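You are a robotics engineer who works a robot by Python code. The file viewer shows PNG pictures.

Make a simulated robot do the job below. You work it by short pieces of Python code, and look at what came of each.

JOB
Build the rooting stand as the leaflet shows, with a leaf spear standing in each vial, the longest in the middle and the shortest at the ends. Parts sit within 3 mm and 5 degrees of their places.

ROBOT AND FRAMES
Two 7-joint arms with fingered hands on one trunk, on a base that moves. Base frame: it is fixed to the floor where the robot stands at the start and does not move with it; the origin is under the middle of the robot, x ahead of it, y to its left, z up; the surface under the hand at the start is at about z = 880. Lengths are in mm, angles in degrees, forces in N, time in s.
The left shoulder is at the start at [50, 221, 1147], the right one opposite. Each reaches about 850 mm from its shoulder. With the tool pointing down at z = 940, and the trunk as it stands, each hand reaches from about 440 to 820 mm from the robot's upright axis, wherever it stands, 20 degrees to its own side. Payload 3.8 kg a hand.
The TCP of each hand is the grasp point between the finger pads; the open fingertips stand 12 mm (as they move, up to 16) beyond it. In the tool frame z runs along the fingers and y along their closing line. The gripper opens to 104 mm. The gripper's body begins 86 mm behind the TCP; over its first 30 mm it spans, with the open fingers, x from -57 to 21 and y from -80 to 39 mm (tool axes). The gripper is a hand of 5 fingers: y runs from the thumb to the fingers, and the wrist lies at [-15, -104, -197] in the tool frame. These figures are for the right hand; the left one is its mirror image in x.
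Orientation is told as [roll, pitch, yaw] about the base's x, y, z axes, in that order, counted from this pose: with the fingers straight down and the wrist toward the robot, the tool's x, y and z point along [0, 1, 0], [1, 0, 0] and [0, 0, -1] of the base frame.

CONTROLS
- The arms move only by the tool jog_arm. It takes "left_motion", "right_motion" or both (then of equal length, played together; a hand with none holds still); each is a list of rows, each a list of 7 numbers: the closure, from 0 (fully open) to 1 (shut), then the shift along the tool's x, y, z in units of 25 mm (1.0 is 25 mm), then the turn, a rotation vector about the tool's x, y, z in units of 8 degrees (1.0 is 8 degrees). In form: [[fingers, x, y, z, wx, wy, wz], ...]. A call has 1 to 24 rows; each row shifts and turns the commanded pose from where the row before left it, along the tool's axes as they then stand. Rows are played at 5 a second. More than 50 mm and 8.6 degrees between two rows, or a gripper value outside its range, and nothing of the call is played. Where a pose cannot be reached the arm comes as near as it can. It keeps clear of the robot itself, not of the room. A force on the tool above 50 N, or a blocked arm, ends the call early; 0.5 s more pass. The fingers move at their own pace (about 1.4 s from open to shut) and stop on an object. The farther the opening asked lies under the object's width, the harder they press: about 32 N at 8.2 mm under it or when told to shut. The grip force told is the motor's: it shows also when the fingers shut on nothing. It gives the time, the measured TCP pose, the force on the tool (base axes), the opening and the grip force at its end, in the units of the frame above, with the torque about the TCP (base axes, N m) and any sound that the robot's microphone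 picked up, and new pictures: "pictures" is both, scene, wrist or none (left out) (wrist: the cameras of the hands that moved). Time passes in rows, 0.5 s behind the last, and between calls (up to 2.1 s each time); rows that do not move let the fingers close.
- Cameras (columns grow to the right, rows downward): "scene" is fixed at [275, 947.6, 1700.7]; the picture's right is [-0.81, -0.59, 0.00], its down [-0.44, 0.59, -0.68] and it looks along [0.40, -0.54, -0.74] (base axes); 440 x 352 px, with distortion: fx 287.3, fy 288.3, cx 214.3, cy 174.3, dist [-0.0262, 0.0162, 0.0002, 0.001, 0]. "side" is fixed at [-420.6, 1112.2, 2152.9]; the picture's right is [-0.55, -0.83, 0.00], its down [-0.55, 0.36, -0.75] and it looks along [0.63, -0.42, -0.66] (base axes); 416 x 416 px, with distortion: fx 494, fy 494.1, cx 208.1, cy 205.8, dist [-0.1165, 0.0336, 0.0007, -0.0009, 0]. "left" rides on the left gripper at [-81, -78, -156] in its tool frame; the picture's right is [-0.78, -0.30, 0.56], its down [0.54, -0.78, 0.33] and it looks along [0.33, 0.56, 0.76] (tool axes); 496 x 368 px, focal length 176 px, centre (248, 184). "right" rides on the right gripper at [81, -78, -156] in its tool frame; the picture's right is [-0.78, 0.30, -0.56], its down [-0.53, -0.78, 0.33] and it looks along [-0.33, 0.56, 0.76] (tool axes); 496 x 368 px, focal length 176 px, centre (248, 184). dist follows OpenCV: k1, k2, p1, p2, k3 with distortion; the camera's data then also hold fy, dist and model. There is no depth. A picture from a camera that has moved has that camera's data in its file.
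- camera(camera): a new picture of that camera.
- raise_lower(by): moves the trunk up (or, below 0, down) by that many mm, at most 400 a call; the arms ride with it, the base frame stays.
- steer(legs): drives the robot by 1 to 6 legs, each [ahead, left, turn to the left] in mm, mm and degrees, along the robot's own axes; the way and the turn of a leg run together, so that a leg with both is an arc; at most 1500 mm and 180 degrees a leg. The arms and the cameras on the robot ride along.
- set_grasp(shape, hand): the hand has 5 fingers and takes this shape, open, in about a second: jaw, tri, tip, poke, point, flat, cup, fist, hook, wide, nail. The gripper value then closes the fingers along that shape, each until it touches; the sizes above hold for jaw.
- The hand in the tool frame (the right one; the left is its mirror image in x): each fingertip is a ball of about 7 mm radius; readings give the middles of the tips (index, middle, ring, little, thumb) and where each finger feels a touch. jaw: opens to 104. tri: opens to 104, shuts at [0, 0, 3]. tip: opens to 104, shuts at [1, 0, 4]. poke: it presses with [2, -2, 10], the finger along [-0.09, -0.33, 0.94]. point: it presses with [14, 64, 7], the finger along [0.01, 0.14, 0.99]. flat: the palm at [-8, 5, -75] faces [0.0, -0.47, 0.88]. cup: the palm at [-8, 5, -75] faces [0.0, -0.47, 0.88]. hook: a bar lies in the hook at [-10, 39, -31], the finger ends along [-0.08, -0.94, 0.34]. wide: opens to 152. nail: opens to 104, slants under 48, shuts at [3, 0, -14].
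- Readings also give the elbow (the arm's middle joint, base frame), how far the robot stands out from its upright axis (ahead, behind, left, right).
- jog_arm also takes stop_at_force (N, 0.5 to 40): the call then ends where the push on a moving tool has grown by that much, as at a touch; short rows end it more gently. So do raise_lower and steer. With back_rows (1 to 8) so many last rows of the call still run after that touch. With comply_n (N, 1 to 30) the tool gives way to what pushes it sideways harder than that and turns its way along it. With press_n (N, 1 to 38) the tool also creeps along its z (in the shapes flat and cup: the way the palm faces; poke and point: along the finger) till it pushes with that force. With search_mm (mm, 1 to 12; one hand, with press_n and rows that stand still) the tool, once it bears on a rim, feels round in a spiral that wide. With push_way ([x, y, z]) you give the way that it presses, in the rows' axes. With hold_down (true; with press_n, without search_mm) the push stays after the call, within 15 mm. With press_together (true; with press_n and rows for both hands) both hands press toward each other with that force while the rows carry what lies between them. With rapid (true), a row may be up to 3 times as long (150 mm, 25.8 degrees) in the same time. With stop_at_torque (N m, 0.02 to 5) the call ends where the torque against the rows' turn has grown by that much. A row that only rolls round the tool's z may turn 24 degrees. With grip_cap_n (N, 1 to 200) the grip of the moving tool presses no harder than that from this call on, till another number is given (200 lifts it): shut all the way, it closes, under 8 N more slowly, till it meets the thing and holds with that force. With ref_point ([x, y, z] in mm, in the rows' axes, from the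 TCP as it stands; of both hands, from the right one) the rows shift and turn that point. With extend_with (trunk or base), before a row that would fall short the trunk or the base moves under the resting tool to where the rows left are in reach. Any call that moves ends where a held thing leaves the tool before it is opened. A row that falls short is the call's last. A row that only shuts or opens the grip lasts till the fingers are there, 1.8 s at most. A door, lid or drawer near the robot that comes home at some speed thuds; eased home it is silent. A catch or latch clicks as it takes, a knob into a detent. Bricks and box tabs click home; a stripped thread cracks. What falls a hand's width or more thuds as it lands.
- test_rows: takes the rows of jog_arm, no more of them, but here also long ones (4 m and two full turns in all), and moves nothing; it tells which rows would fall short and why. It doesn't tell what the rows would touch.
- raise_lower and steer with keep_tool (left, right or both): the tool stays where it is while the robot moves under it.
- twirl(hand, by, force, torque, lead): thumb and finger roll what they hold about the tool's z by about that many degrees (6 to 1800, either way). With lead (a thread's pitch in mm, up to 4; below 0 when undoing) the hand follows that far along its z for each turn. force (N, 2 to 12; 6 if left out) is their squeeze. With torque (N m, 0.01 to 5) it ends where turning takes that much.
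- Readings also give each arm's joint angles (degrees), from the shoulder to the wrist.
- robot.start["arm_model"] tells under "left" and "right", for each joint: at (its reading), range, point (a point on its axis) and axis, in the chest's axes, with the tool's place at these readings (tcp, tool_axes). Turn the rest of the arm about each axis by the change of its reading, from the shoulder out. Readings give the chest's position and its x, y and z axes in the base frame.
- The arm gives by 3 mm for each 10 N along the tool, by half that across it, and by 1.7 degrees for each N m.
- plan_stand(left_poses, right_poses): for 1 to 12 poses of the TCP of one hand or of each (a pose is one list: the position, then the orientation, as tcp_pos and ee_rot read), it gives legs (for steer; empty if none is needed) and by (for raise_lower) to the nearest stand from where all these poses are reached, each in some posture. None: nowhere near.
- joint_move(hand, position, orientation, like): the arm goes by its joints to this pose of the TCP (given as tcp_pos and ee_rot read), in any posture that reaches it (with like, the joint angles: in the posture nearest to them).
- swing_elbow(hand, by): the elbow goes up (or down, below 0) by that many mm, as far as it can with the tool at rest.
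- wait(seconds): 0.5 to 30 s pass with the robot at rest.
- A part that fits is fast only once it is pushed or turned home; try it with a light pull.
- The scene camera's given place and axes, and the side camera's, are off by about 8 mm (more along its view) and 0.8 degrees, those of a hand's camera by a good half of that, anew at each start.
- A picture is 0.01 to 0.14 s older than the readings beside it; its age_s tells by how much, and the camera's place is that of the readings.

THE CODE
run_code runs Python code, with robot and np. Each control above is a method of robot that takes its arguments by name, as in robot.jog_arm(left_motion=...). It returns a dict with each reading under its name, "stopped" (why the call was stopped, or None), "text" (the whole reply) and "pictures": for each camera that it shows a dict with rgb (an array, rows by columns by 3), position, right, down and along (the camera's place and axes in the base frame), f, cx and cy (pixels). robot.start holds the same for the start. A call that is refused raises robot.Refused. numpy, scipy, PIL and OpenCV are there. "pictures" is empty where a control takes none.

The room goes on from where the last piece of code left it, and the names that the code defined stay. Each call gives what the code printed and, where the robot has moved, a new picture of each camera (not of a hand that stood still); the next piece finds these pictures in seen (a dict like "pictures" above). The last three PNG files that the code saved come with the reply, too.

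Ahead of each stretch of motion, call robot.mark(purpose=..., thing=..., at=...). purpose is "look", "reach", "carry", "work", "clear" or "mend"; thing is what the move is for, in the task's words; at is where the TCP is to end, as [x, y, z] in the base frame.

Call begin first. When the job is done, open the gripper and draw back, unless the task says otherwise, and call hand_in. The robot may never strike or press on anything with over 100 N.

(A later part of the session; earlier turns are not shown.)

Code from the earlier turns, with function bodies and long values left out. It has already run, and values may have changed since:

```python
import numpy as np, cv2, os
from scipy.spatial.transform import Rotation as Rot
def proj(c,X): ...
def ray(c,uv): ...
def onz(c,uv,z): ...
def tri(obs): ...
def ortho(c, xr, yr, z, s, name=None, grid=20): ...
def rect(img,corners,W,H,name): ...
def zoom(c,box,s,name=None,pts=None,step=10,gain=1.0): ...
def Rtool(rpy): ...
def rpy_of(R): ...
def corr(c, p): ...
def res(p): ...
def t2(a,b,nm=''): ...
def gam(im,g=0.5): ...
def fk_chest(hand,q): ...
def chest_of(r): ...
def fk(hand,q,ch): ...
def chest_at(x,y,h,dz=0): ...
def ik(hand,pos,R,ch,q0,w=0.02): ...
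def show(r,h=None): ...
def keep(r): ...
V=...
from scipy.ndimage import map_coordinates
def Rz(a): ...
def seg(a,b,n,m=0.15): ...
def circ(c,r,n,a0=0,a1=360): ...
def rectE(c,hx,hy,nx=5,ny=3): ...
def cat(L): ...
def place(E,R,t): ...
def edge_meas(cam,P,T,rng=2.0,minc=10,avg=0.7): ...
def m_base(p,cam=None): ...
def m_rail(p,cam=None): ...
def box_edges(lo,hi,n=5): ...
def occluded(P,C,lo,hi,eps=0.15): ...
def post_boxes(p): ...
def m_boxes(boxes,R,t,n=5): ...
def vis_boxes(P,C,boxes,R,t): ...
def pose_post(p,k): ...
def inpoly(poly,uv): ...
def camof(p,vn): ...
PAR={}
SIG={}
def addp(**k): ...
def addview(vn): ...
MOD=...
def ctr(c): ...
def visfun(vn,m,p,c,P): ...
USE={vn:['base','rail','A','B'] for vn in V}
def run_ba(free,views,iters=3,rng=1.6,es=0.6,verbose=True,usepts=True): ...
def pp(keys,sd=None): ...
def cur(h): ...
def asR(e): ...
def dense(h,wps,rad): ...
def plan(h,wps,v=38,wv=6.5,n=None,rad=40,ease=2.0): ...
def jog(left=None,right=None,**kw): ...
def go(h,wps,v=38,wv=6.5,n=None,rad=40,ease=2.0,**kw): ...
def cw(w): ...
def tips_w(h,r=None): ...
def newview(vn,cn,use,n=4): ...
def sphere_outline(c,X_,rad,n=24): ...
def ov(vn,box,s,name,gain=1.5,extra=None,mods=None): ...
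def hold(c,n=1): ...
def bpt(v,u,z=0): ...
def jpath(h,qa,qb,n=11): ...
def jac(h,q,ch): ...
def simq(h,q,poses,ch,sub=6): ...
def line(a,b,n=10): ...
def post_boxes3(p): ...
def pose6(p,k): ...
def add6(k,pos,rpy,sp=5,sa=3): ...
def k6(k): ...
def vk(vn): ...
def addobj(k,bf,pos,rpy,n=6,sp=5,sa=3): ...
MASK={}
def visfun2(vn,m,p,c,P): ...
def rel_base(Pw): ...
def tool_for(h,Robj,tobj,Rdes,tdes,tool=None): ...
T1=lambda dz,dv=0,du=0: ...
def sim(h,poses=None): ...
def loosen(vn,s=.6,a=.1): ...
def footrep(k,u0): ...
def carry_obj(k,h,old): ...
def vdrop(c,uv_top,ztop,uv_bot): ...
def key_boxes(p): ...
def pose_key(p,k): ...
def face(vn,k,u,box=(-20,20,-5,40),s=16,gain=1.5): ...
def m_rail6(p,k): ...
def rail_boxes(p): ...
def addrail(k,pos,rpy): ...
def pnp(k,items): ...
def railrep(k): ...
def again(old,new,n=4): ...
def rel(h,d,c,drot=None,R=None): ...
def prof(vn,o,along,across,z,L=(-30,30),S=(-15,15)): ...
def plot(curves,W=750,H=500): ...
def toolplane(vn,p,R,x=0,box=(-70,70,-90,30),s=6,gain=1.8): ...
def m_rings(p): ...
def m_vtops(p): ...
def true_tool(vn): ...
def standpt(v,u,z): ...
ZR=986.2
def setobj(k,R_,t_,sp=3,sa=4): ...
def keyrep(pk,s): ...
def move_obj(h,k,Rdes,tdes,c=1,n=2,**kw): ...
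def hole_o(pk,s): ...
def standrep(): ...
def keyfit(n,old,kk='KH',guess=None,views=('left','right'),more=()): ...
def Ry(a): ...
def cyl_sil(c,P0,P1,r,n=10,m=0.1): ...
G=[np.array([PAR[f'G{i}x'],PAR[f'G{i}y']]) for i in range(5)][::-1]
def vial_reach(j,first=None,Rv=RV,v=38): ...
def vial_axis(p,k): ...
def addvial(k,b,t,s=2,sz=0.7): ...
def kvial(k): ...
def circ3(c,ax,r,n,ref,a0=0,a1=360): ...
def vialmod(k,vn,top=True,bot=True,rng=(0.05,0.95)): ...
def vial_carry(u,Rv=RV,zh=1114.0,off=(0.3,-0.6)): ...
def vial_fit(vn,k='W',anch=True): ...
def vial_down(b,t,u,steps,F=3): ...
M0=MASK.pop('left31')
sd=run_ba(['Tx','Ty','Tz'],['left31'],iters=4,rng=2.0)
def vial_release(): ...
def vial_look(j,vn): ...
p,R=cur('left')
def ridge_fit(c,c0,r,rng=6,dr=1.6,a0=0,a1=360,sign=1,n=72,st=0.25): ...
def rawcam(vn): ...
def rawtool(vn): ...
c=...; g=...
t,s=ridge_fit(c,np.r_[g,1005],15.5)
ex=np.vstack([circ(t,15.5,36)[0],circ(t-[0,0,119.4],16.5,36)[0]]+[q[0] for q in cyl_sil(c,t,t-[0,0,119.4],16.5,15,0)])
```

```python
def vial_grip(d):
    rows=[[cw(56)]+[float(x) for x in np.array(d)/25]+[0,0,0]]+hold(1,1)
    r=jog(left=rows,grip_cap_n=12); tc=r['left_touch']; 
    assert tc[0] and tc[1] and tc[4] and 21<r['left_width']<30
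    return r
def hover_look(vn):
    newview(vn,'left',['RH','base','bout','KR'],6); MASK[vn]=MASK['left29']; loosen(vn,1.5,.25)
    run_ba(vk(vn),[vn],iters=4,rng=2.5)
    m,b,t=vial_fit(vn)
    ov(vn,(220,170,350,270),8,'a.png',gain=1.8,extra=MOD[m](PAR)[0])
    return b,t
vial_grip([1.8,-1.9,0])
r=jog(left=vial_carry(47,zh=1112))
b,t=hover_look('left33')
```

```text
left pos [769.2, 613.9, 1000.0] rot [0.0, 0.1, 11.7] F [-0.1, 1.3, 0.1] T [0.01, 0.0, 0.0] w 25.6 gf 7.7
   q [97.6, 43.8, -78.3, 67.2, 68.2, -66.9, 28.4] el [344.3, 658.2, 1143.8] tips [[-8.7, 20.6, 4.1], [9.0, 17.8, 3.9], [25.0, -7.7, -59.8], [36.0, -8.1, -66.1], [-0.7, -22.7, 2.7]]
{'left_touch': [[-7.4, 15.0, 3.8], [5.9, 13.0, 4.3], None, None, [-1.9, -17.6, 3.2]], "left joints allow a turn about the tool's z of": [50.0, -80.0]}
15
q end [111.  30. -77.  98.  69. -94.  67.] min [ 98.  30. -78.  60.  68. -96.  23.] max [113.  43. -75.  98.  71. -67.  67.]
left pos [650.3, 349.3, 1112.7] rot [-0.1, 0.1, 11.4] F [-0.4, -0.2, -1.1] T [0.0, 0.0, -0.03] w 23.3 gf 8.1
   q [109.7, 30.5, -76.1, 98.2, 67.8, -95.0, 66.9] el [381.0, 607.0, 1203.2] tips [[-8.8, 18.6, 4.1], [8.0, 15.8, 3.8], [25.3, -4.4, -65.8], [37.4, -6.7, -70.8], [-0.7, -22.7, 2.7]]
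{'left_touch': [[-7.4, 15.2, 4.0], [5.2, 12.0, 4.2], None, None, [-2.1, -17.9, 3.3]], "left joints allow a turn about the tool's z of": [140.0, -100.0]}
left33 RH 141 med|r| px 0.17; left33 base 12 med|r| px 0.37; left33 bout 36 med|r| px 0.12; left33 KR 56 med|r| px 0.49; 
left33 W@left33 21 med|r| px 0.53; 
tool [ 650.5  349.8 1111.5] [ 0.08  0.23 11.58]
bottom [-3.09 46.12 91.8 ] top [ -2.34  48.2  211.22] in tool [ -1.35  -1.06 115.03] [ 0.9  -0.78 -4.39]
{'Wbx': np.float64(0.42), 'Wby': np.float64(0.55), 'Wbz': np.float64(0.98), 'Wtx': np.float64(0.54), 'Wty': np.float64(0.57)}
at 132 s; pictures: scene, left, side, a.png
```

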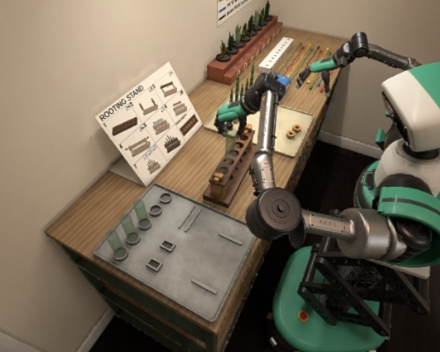

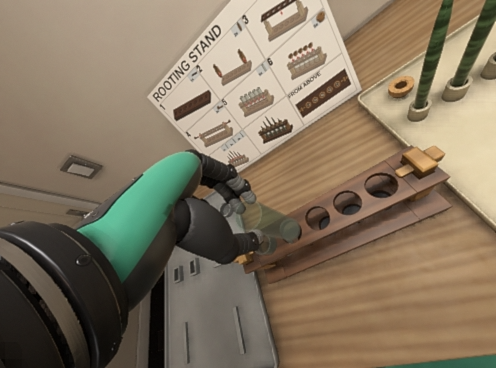

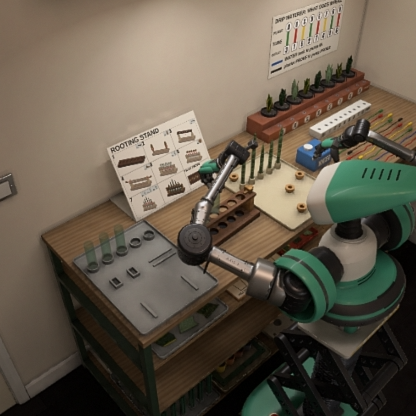

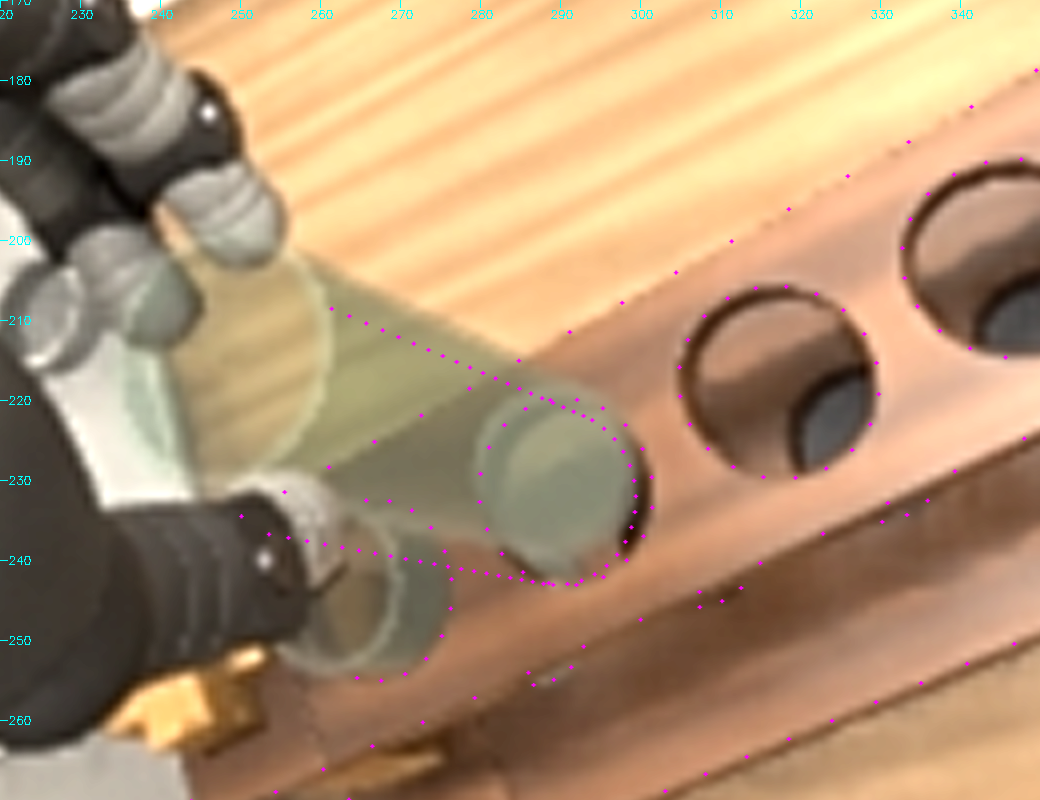

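```python
def vial_fit(vn,k='W',zt=-5.2,dxy=None):
    pt,Rt=true_tool(vn); c=camof(PAR,vn)
    t,s=ridge_fit(c,pt+Rt@np.array([0,-0.7,zt]),15.5,rng=6); print('rim',np.round(Rt.T@(t-pt),2),round(s,2))
    b=t+Rt@np.array([0,0,119.4])+(0 if dxy is None else np.r_[dxy,0]); addvial(k,b,t,2,1.0)
    SIG[k+'tx']=(t[0],0.8); SIG[k+'ty']=(t[1],0.8)
    m=vialmod(k,vn,top=False,rng=(0.0,0.9)); old=list(USE[vn]); USE[vn]=[m]
    sd=run_ba(kvial(k),[vn],iters=4,rng=1.8); USE[vn]=old
    b,t=vial_axis(PAR,k)
    print('tool',np.round(pt,1),np.round(rpy_of(Rt),2)); print('bottom',np.round(rel_base(b),2),'top',np.round(rel_base(t),2),'in tool',np.round(Rt.T@(b-pt),2),np.round(Rt.T@(t-pt),2)); print({a:round(float(v),2) for a,v in sd.items()})
    return m,b,t
m,b,t=vial_fit('left33')
ov('left33',(220,180,320,260),10,'a.png',gain=1.8,extra=np.vstack([MOD[m](PAR)[0],circ(t,15.5,30)[0]]))
zoom(V['left33'][1],(220,180,320,260),10,'b.png',gain=2)
```

```text
rim [-5.35  1.27 -5.22] 0.76
left33 W@left33 45 med|r| px 0.24; 
tool [ 650.5  349.8 1111.5] [ 0.08  0.23 11.58]
bottom [-1.31 41.44 92.69] top [ -0.65  42.19 212.11] in tool [ -6.03   0.72 114.13] [-5.11  0.91 -5.29]
{'Wbx': 0.39, 'Wby': 0.49, 'Wbz': 0.97, 'Wtx': 0.49, 'Wty': 0.63}
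at 132 s; pictures: a.png, b.png
```

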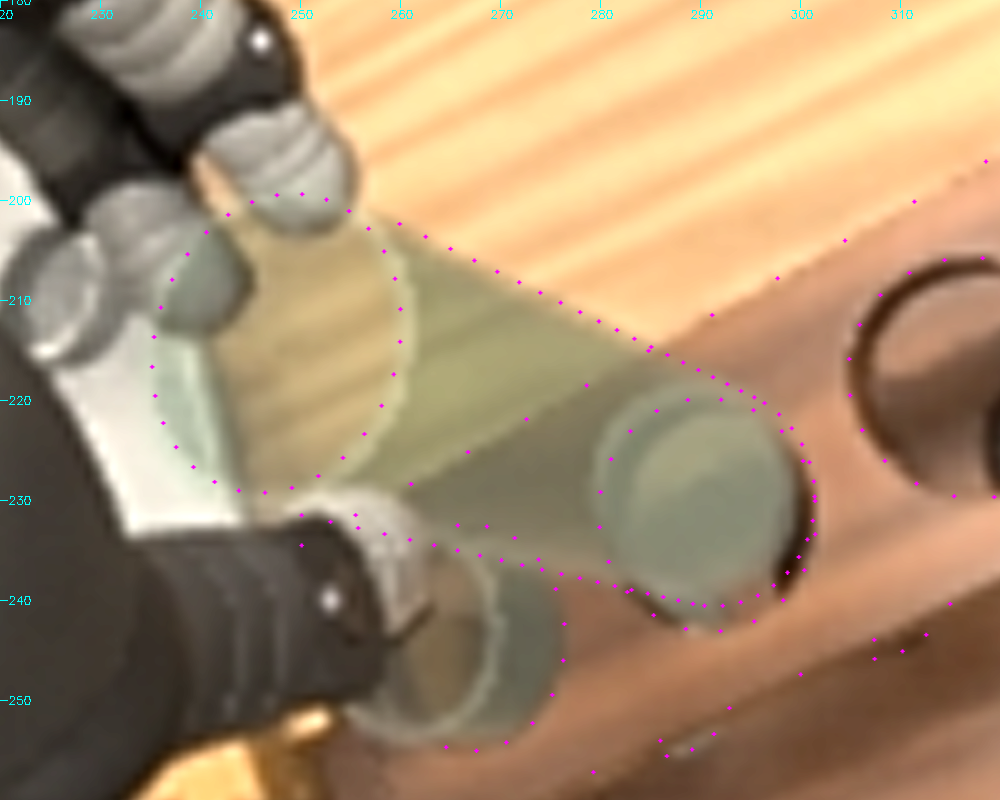

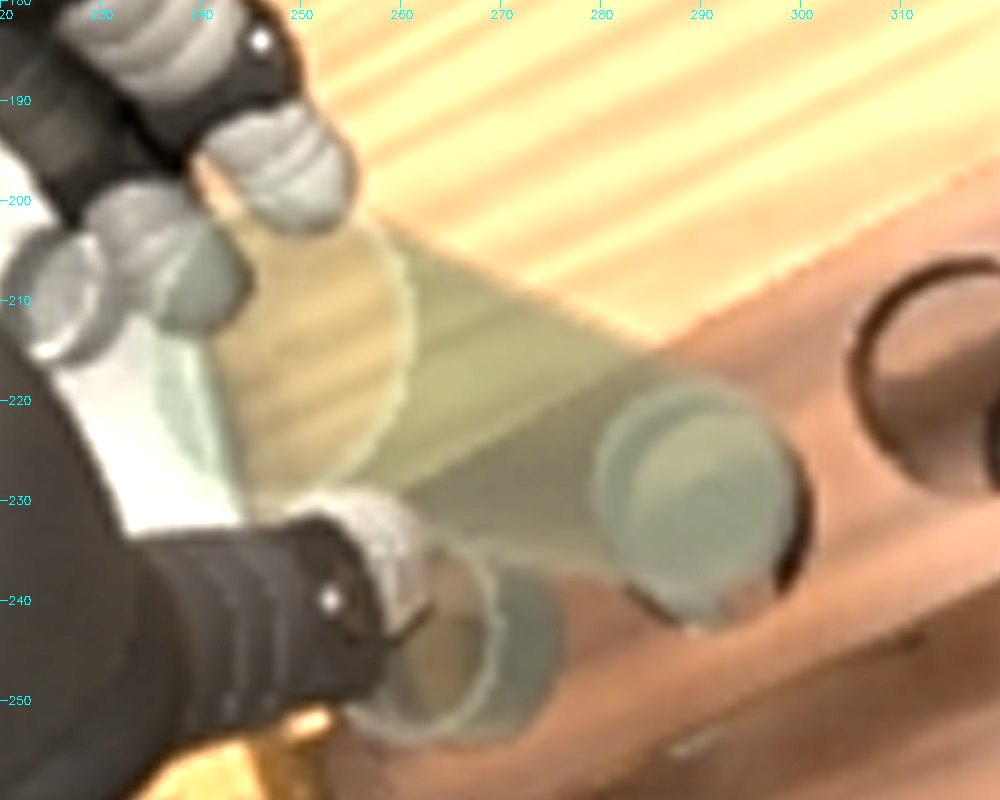

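```python
def vial_fit2(vn,uvb,uvt,k='W',zt=-5.2):
    pt,Rt=true_tool(vn); c=camof(PAR,vn); ztop=pt[2]-zt
    t=np.array(onz(c,uvt,ztop)).ravel(); b=np.array(onz(c,uvb,ztop-119.4+1)).ravel()-[0,0,1]
    print('init',np.round(Rt.T@(b-pt),2),np.round(Rt.T@(t-pt),2))
    addvial(k,b,t,1.0,0.4)
    m=vialmod(k,vn,top=False,rng=(0.0,0.9)); old=list(USE[vn]); USE[vn]=[m]
    sd=run_ba(kvial(k),[vn],iters=3,rng=0.8); USE[vn]=old
    b,t=vial_axis(PAR,k)
    print('bottom',np.round(rel_base(b),2),'top',np.round(rel_base(t),2),'in tool',np.round(Rt.T@(b-pt),2),np.round(Rt.T@(t-pt),2))
    return m,b,t
m,b,t=vial_fit2('left30',(288.2,230.7),(244.3,216))
m,b,t=vial_fit2('left33',(289.5,229.3),(248.6,215.2))
ov('left33',(220,180,320,260),10,'a.png',gain=1.8,extra=np.vstack([MOD[m](PAR)[0],circ(t,15.5,30)[0]]))
newview('right33','right',['RH','P1s','base','KR','bout'],6); loosen('right33',1,.15); run_ba(vk('right33'),['right33'],iters=3)
zoom(V['right33'][1],(0,0,140,130),6,'b.png',gain=1.5)
```

```text
init [ -1.    -0.59 114.2 ] [-0.87 -0.78 -5.21]
left30 W@left30 43 med|r| px 0.12; 
bottom [-0.81 93.37 93.96] top [ -1.81  92.42 213.38] in tool [ -0.74  -0.26 114.17] [-1.16 -0.74 -5.25]
init [ -4.35   1.56 114.19] [-6.26 -1.26 -5.2 ]
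left33 W@left33 40 med|r| px 0.19; 
bottom [ 0.61 42.68 92.69] top [ -2.81  40.81 212.11] in tool [ -4.8    2.64 114.12] [-6.49 -1.26 -5.28]
right33 RH 60 med|r| px 0.15; right33 P1s 59 med|r| px 0.18; right33 base 47 med|r| px 0.17; right33 KR 62 med|r| px 0.13; right33 bout 23 med|r| px 0.06;
at 132 s; pictures: a.png, b.png
```

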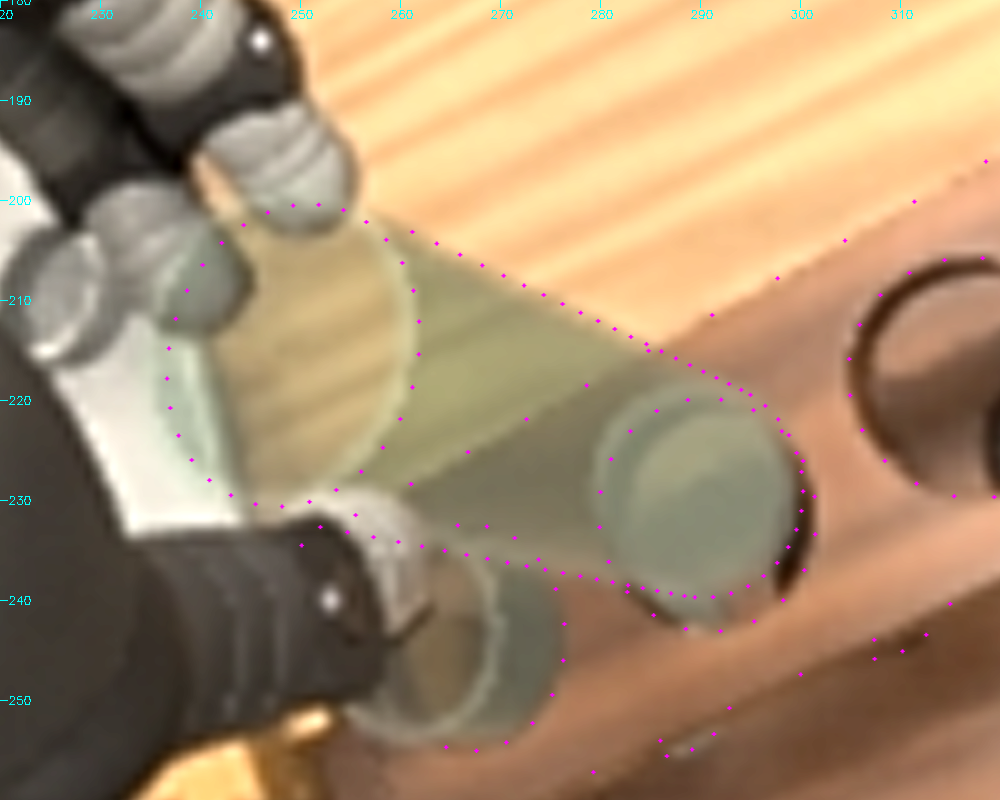

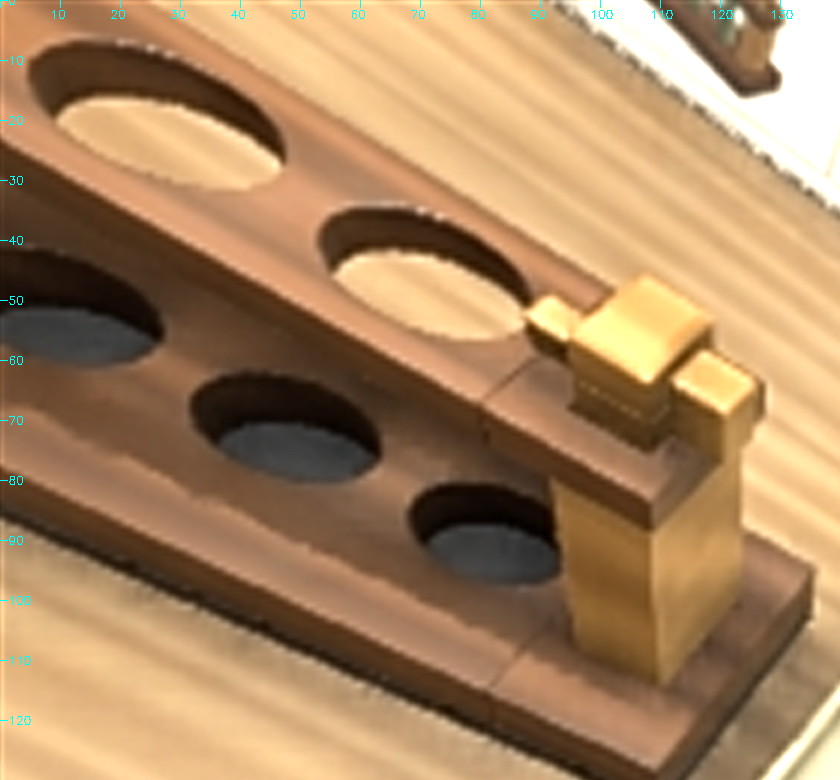

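```python
def vial_insert(vn,bt,tt,u,F=3):
    pt,Rt=true_tool(vn); b=pt+Rt@np.array(bt,float); t=pt+Rt@np.array(tt,float)
    ax=(t-b)/np.linalg.norm(t-b); w=np.cross(ax,[0,0,1.]); 
    if np.degrees(np.linalg.norm(w))<0.5: w=w*0
    D=Rot.from_rotvec(w).as_matrix()
    piv=b+(t-b)*0.3; tg=standpt(-0.15,u-0.1,piv[2]); pn=tg+D@(pt-piv); d=pn-pt
    zb=b[2]; print('shift',np.round(d,2),'turn',np.round(np.degrees(w),2),'bottom z',round(zb,1))
    a=zb-ZR-3; R1=D@Rt
    rows=[rel('left',d*0.6+[0,0,-a*0.25],1,np.degrees(w)*0.6,R=Rt), rel('left',d*0.4+[0,0,-a*0.35],1,np.degrees(w)*0.4,R=Rt),rel('left',[0,0,-a*0.4],1,R=R1)]
    steps=[4,5]+[14.2]*5+[3,3,3,3,3]+[2]*5
    rows+=[rel('left',[0,0,-s],1,R=R1) for s in steps]
    z0=cur('left')[0][2]; r=jog(left=rows,stop_at_force=F); print('foot z',round(zb-(z0-cur('left')[0][2]),1)); return r
r=vial_insert('left33',(-4.3,2.3,114.2),(-5.3,-0.6,-5.2),47)
```

```text
shift [ 0.89  5.13 -0.04] turn [-0.78  1.03  0.  ] bottom z 997.3
left pos [652.3, 353.4, 1000.9] rot [-0.5, 1.1, 11.4] F [0.1, -0.1, 1.2] T [-0.03, 0.04, 0.03] w 24.7 gf 10.3
   q [100.9, 34.8, -83.3, 105.2, 59.8, -86.3, 73.1] el [371.8, 623.5, 1156.7] tips [[-8.8, 18.6, 4.1], [9.5, 15.4, 4.0], [25.3, -4.4, -65.8], [37.4, -6.7, -70.8], [1.0, -22.6, 2.8]]
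STOPPED stopped in row 20 (left hand): the force on the tool changed by as much as was asked; the commanded pose now lies on the row's line, as far along as the tool got
{'left_touch': [[-7.9, 15.4, 4.6], [5.5, 11.7, 4.4], None, None, [-0.9, -17.1, 2.8]], "left joints allow a turn about the tool's z of": [150.0, -120.0], 'stopped in row 20 (left hand)': "the force on the tool changed by as much as was asked; the commanded pose now lies on the row's line, as far along as the tool got"}
foot z 885.5
at 139 s; pictures: scene, left, side
```

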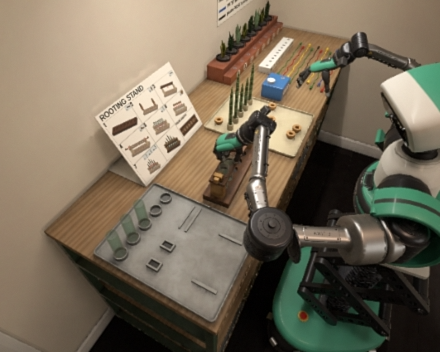

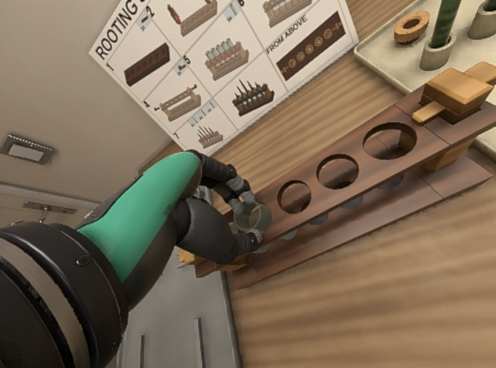

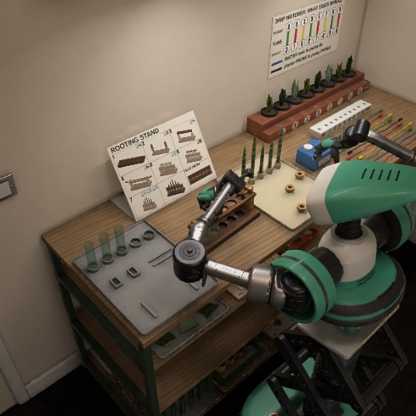

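```python
def vial_look(j,vn):
    newview(vn,'left',['rings'],6); MASK[vn]=MASK['left29']; loosen(vn,1.2,.2)
    c=rawcam(vn); pt,Rt=rawtool(vn); t,s=ridge_fit(c,np.r_[G[j],1005],15.5); tt=Rt.T@(t-pt)
    print('tool',np.round(pt,1),'rim',np.round(t,1),round(s,2),'in tool',np.round(tt,2))
    ex=np.vstack([circ(t,15.5,36)[0],circ(t-[0,0,119.4],16.5,36)[0]]+[q[0] for q in cyl_sil(c,t,t-[0,0,119.4],16.5,15,0)])
    zoom(c,(220,180,340,260),9,'a.png',gain=1.6,pts=proj(c,ex))
    return tt
r=vial_release()
p,R=cur('left')
r=vial_reach(2,first=p+[0,0,50],Rv=Rtool([0,0,14]))
tt=vial_look(2,'left34')
```

```text
left pos [652.2, 353.4, 1000.6] rot [-0.5, 1.1, 11.4] F [-0.9, 0.5, 0.3] T [0.0, 0.0, 0.0] w 56.5 gf 0.1
   q [100.9, 34.8, -83.3, 105.2, 59.8, -86.3, 73.0] el [371.8, 623.5, 1156.7] tips [[-8.4, 34.5, 4.4], [8.7, 35.6, 3.6], [25.1, -6.1, -57.1], [35.9, -7.9, -62.0], [-0.2, -35.8, 2.6]]
{'left_mean force': [-0.25, -0.18, 0.29], 'right_mean force': [0.2, -0.18, 0.09], "left joints allow a turn about the tool's z of": [150.0, -120.0]}
14
q end [ 98.  46. -79.  61.  71. -65.  22.] min [ 98.  34. -83.  60.  60. -88.  21.] max [105.  48. -78. 105.  72. -65.  73.]
left pos [761.5, 671.2, 999.5] rot [0.1, 0.2, 13.8] F [0.7, 0.6, -0.1] T [-0.03, 0.04, 0.01] w 56.3 gf 0.0
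   q [98.2, 46.7, -78.7, 62.2, 71.2, -65.2, 22.4] el [331.0, 668.7, 1148.1] tips [[-8.4, 34.5, 4.4], [8.7, 35.6, 3.6], [25.1, -6.1, -57.1], [35.9, -7.9, -62.0], [-0.2, -35.8, 2.6]]
{"left joints allow a turn about the tool's z of": [40.0, -70.0]}
tool [761.6 671.5 999.5] rim [ 762.   669.7 1005. ] 2.37 in tool [-1.85 -0.04 -5.5 ]
at 144 s; pictures: scene, left, side, a.png
```

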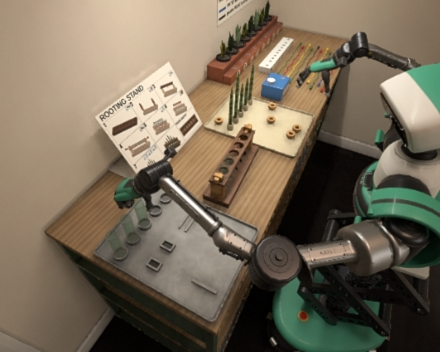

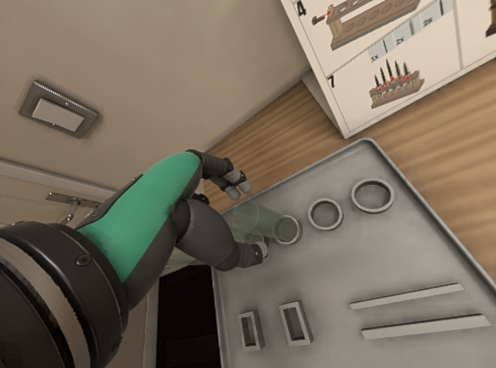

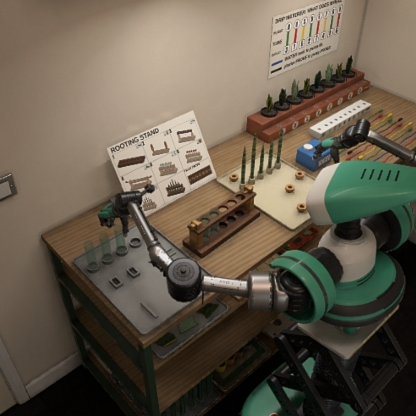

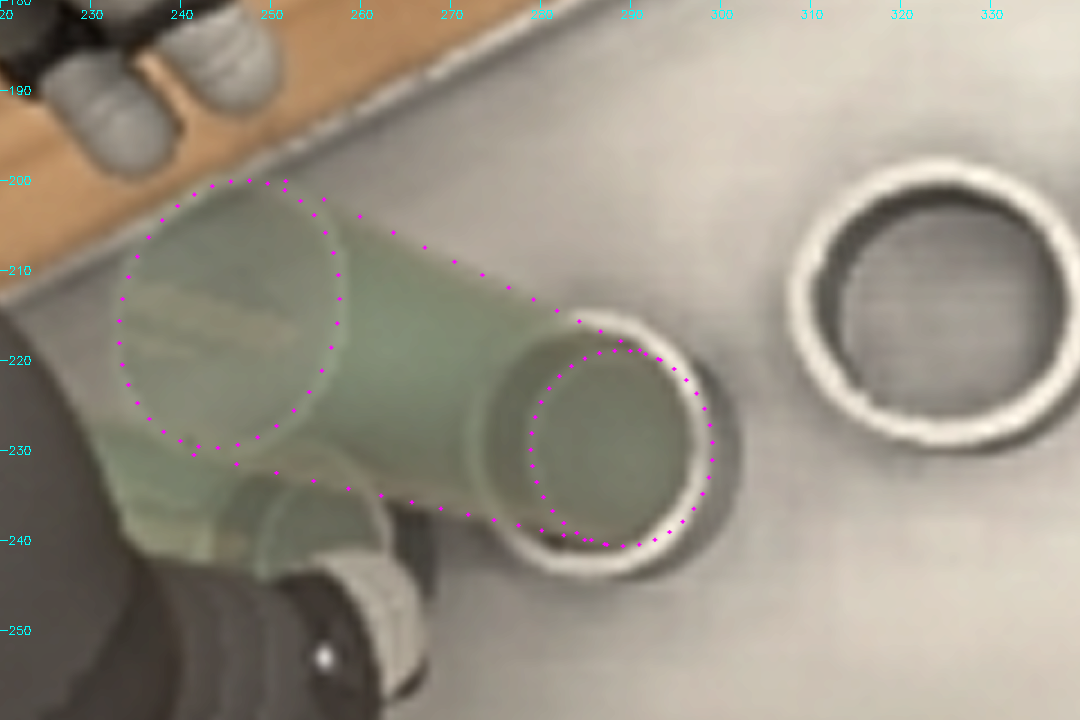

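```python
def hover_look(vn):
    newview(vn,'left',['RH','base','bout','KR'],6); MASK[vn]=MASK['left29']; loosen(vn,1.5,.25)
    run_ba(vk(vn),[vn],iters=4,rng=2.5)
    m,b,t=vial_fit(vn)
    ov(vn,(220,180,320,260),10,'a.png',gain=1.8,extra=np.vstack([MOD[m](PAR)[0],circ(t,15.5,30)[0]]))
    zoom(V[vn][1],(220,180,320,260),10,'b.png',gain=2)
    return b,t
vial_grip([-2.4,0.6,-0.4])
r=jog(left=vial_carry(0,zh=1112))
b,t=hover_look('left35')
```

```text
left pos [764.5, 669.3, 1000.1] rot [0.1, 0.2, 13.8] F [0.3, -0.5, 0.5] T [0.01, -0.04, 0.0] w 25.2 gf 12.2
   q [98.3, 46.3, -78.7, 61.8, 71.1, -65.3, 22.4] el [335.8, 670.1, 1146.6] tips [[-9.1, 17.1, 3.9], [8.9, 18.3, 4.3], [24.2, -6.6, -60.3], [34.9, -7.9, -66.9], [-0.2, -22.5, 2.8]]
{'left_touch': [[-7.9, 13.0, 3.1], [7.7, 13.7, 4.2], None, None, [0.3, -17.9, 3.4]], "left joints allow a turn about the tool's z of": [40.0, -70.0]}
18
q end [113.  22. -79.  92.  68. -94.  70.] min [ 99.  22. -79.  54.  68. -95.  18.] max [115.  46. -76.  92.  73. -66.  70.]
left pos [661.5, 302.9, 1113.0] rot [-0.1, -0.3, 11.7] F [0.2, -0.3, -0.8] T [-0.01, -0.02, 0.04] w 24.3 gf 11.9
   q [111.5, 22.3, -78.2, 92.5, 67.2, -94.8, 70.0] el [398.1, 571.1, 1214.5] tips [[-9.1, 17.1, 3.9], [8.9, 18.3, 4.3], [25.3, -5.1, -64.7], [36.7, -5.1, -70.9], [-0.2, -22.5, 2.8]]
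{'left_touch': [[-8.9, 12.9, 4.8], [8.4, 14.3, 4.4], None, None, [1.5, -18.6, 3.1]], "left joints allow a turn about the tool's z of": [130.0, -90.0]}
left35 RH 121 med|r| px 0.16; left35 base 9 med|r| px 0.33; left35 bout 37 med|r| px 0.11; left35 KR 61 med|r| px 0.45; 
rim [ 1.08 -1.24 -5.2 ] 2.75
left35 W@left35 43 med|r| px 0.17; 
tool [ 662.   303.8 1111.8] [-0.04 -0.18 11.94]
bottom [-1.21  2.15 93.15] top [ -0.72   0.74 212.57] in tool [  2.28  -2.05 114.  ] [ 0.78 -1.18 -5.42]
{'Wbx': 0.35, 'Wby': 0.5, 'Wbz': 0.97, 'Wtx': 0.53, 'Wty': 0.63}
at 150 s; pictures: scene, left, side, a.png, b.png
```

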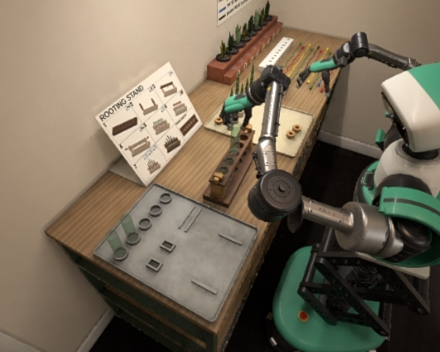

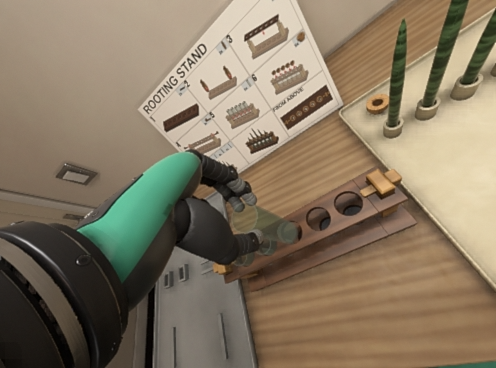

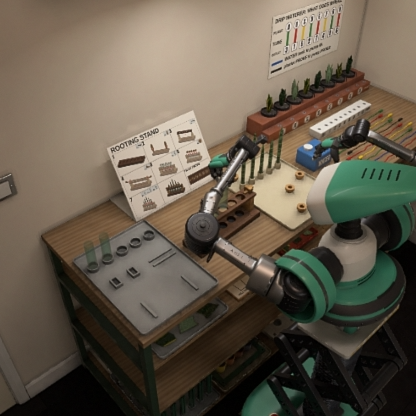

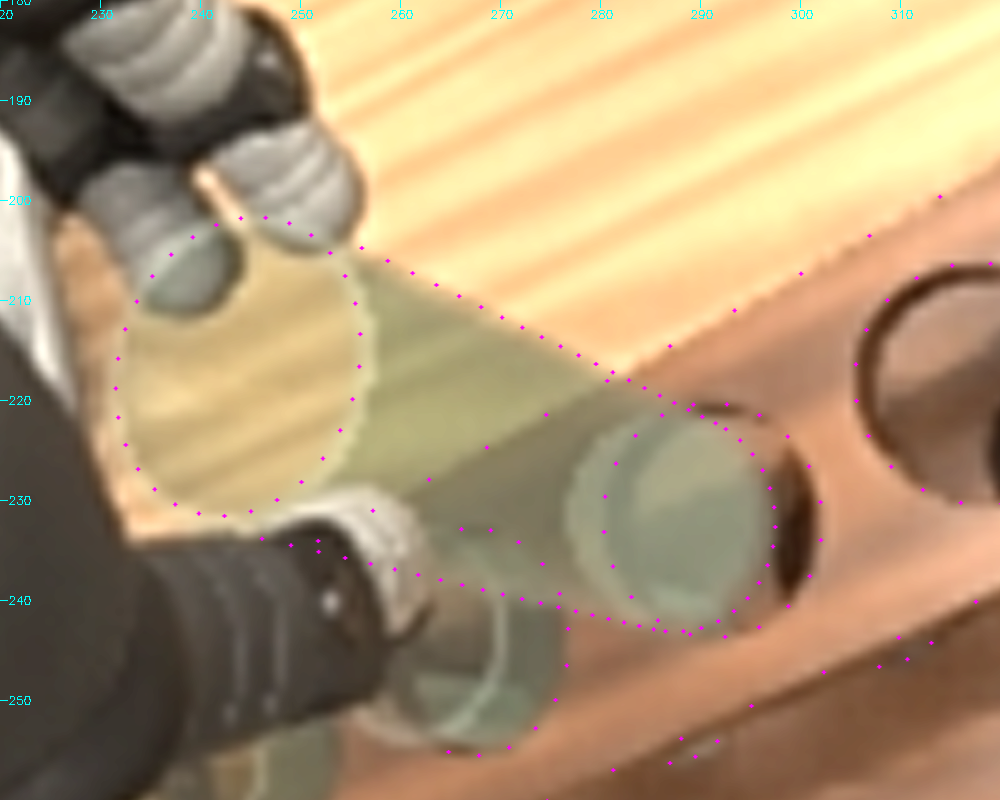

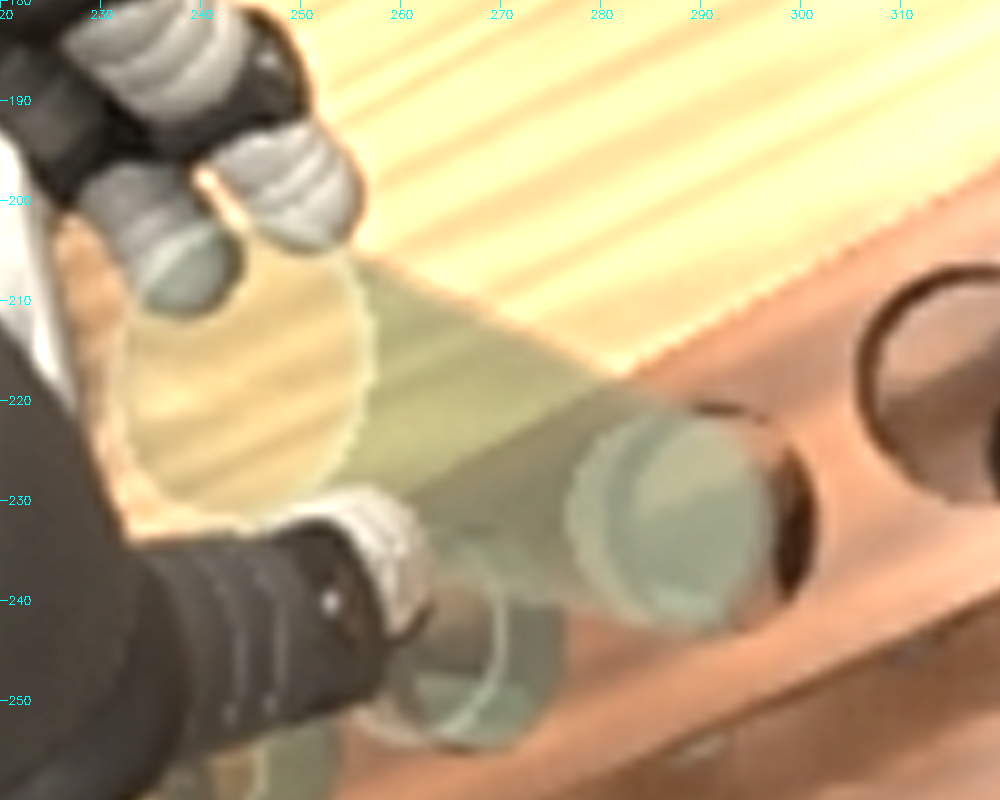

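```python
r=vial_insert('left35',(2.3,-2.05,114.0),(0.6,-1.4,-5.4),0)
```

```text
shift [ 0.93 -0.57  0.02] turn [-0.73 -0.28  0.  ] bottom z 997.8
left pos [663.1, 302.1, 1002.9] rot [-1.1, -0.1, 11.7] F [-0.1, -0.3, 1.8] T [-0.01, -0.02, -0.01] w 25.0 gf 12.1
   q [102.6, 25.7, -85.7, 99.7, 58.9, -86.2, 77.6] el [398.8, 585.7, 1164.8] tips [[-9.1, 17.1, 3.9], [8.6, 17.9, 3.9], [25.3, -4.5, -65.1], [36.7, -5.1, -70.9], [-0.2, -22.5, 2.8]]
STOPPED stopped in row 20 (left hand): the force on the tool changed by as much as was asked; the commanded pose now lies on the row's line, as far along as the tool got
{'left_touch': [[-7.3, 13.0, 3.9], [7.9, 14.3, 4.1], None, None, [-0.2, -17.7, 3.4]], "left joints allow a turn about the tool's z of": [150.0, -110.0], 'stopped in row 20 (left hand)': "the force on the tool changed by as much as was asked; the commanded pose now lies on the row's line, as far along as the tool got"}
foot z 887.7
at 157 s; pictures: scene, left, side
```

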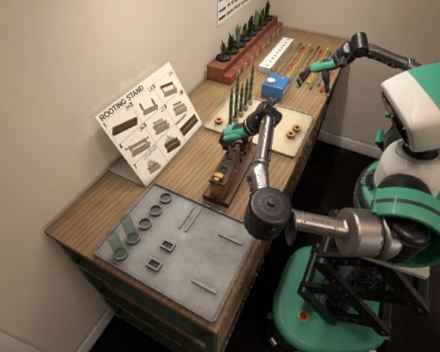

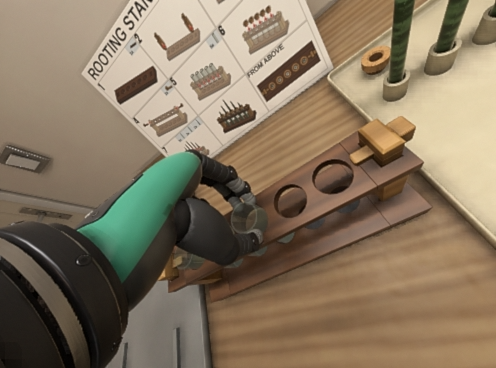

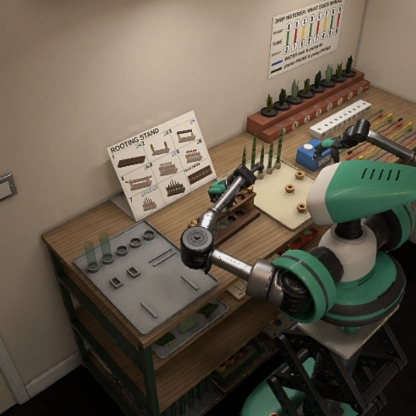

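```python
def seat_view(vn):
    newview(vn,'left',['RH','base','bout','KR','P1s'],6); MASK[vn]=MASK['left29']; loosen(vn,1.5,.25); run_ba(vk(vn),[vn],iters=3,rng=2.0)
seat_view('left36')
r=vial_release()
p,R=cur('left')
r=vial_reach(3,first=p+[0,0,50],Rv=Rtool([0,0,19]))
tt=vial_look(3,'left37')
```

```text
left36 RH 108 med|r| px 0.25; left36 base 16 med|r| px 0.4; left36 bout 35 med|r| px 0.2; left36 KR 40 med|r| px 0.61; left36 P1s 47 med|r| px 0.14; 
left pos [663.2, 302.2, 1002.4] rot [-1.0, 0.0, 11.6] F [-0.3, 0.5, 0.9] T [0.01, 0.02, 0.02] w 55.8 gf 0.0
   q [102.6, 25.7, -85.7, 99.7, 58.9, -86.2, 77.6] el [397.5, 587.5, 1163.3] tips [[-8.9, 34.5, 3.7], [8.6, 35.3, 4.3], [25.2, -7.8, -56.5], [37.1, -7.6, -62.6], [-0.2, -36.6, 2.9]]
{'left_mean force': [0.0, -0.22, 0.45], 'right_mean force': [0.11, 0.13, -0.26], "left joints allow a turn about the tool's z of": [150.0, -110.0]}
17
q end [ 99.  48. -80.  55.  73. -64.  19.] min [ 99.  25. -85.  54.  59. -89.  18.] max [107.  50. -79.  99.  73. -64.  77.]
left pos [754.8, 732.6, 1000.5] rot [0.0, -0.1, 18.7] F [-0.2, 0.0, 0.5] T [-0.04, 0.01, 0.03] w 56.0 gf 0.0
   q [98.7, 48.2, -79.2, 55.3, 72.3, -63.8, 19.1] el [326.3, 675.1, 1147.8] tips [[-8.9, 34.5, 3.7], [8.6, 35.3, 4.3], [25.5, -6.7, -54.6], [37.0, -9.3, -62.1], [-0.2, -36.6, 2.9]]
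{"left joints allow a turn about the tool's z of": [40.0, -60.0]}
tool [ 754.9  732.9 1000.5] rim [ 753.5  729.6 1005. ] 2.2 in tool [-2.67 -2.38 -4.5 ]
at 162 s; pictures: scene, left, side, a.png
```

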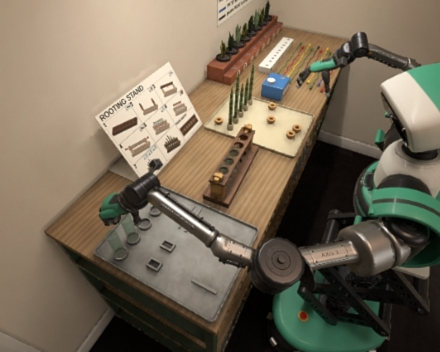

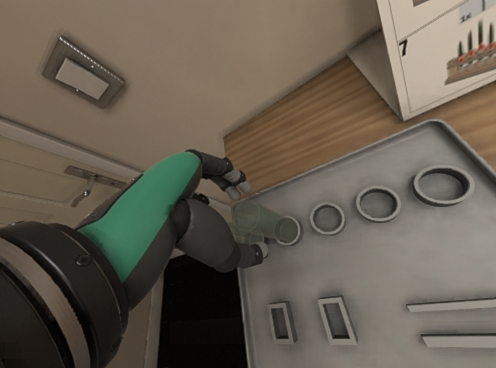

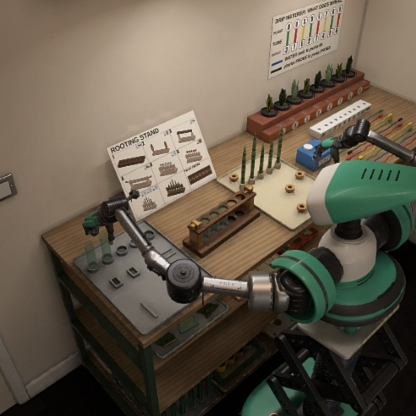

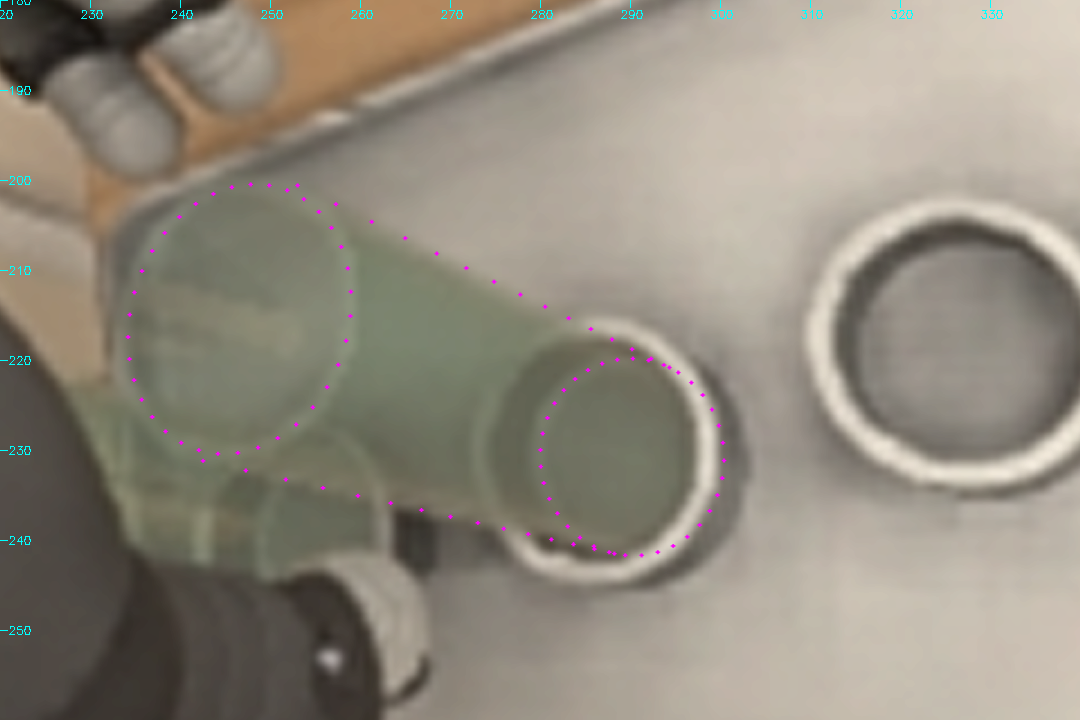

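```python
vial_grip([-3.1,-1.7,0.3])
r=jog(left=vial_carry(-47,zh=1112,off=(1.0,-1.2)))
b,t=hover_look('left38')
```

```text
left pos [754.3, 728.2, 1001.3] rot [0.0, -0.1, 18.7] F [0.3, 0.1, 0.4] T [0.02, -0.05, -0.01] w 24.3 gf 8.2
   q [98.7, 48.5, -79.2, 56.4, 72.0, -64.0, 20.0] el [325.6, 676.5, 1145.7] tips [[-9.0, 17.1, 3.9], [7.3, 18.1, 4.1], [25.5, -6.7, -54.6], [37.0, -9.3, -62.1], [-0.1, -25.7, 3.0]]
{'left_touch': [[-5.7, 11.9, 4.3], [6.0, 12.8, 3.7], None, None, [1.3, -20.3, 3.7]], "left joints allow a turn about the tool's z of": [40.0, -60.0]}
21
q end [114.  14. -81.  85.  68. -94.  72.] min [ 99.  14. -81.  49.  68. -95.  15.] max [116.  48. -77.  86.  73. -64.  72.]
left pos [670.2, 254.7, 1111.2] rot [0.1, -0.1, 11.9] F [0.2, 0.3, -0.7] T [-0.01, -0.01, -0.03] w 23.1 gf 12.4
   q [114.2, 13.5, -81.3, 84.9, 68.3, -93.6, 72.4] el [408.3, 526.4, 1226.6] tips [[-9.0, 17.1, 3.9], [8.6, 17.6, 4.0], [25.2, -4.0, -65.8], [36.6, -4.2, -70.8], [0.1, -23.6, 3.7]]
{'left_touch': [[-7.0, 12.4, 3.2], [6.6, 13.6, 4.1], None, None, [1.5, -18.8, 3.3]], "left joints allow a turn about the tool's z of": [120.0, -70.0]}
left38 RH 114 med|r| px 0.26; left38 base 15 med|r| px 0.34; left38 bout 40 med|r| px 0.19; left38 KR 80 med|r| px 0.35; 
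rim [ 0.59 -0.37 -5.2 ] 2.99
left38 W@left38 38 med|r| px 0.2; 
tool [ 670.5  256.9 1110.6] [ 0.1   0.07 12.07]
bottom [  0.33 -48.83  91.78] top [ -0.77 -47.44 211.2 ] in tool [ -1.31   1.02 114.12] [ 0.32 -0.2  -5.3 ]
{'Wbx': 0.37, 'Wby': 0.47, 'Wbz': 0.97, 'Wtx': 0.55, 'Wty': 0.66}
at 169 s; pictures: scene, left, side, a.png, b.png
```

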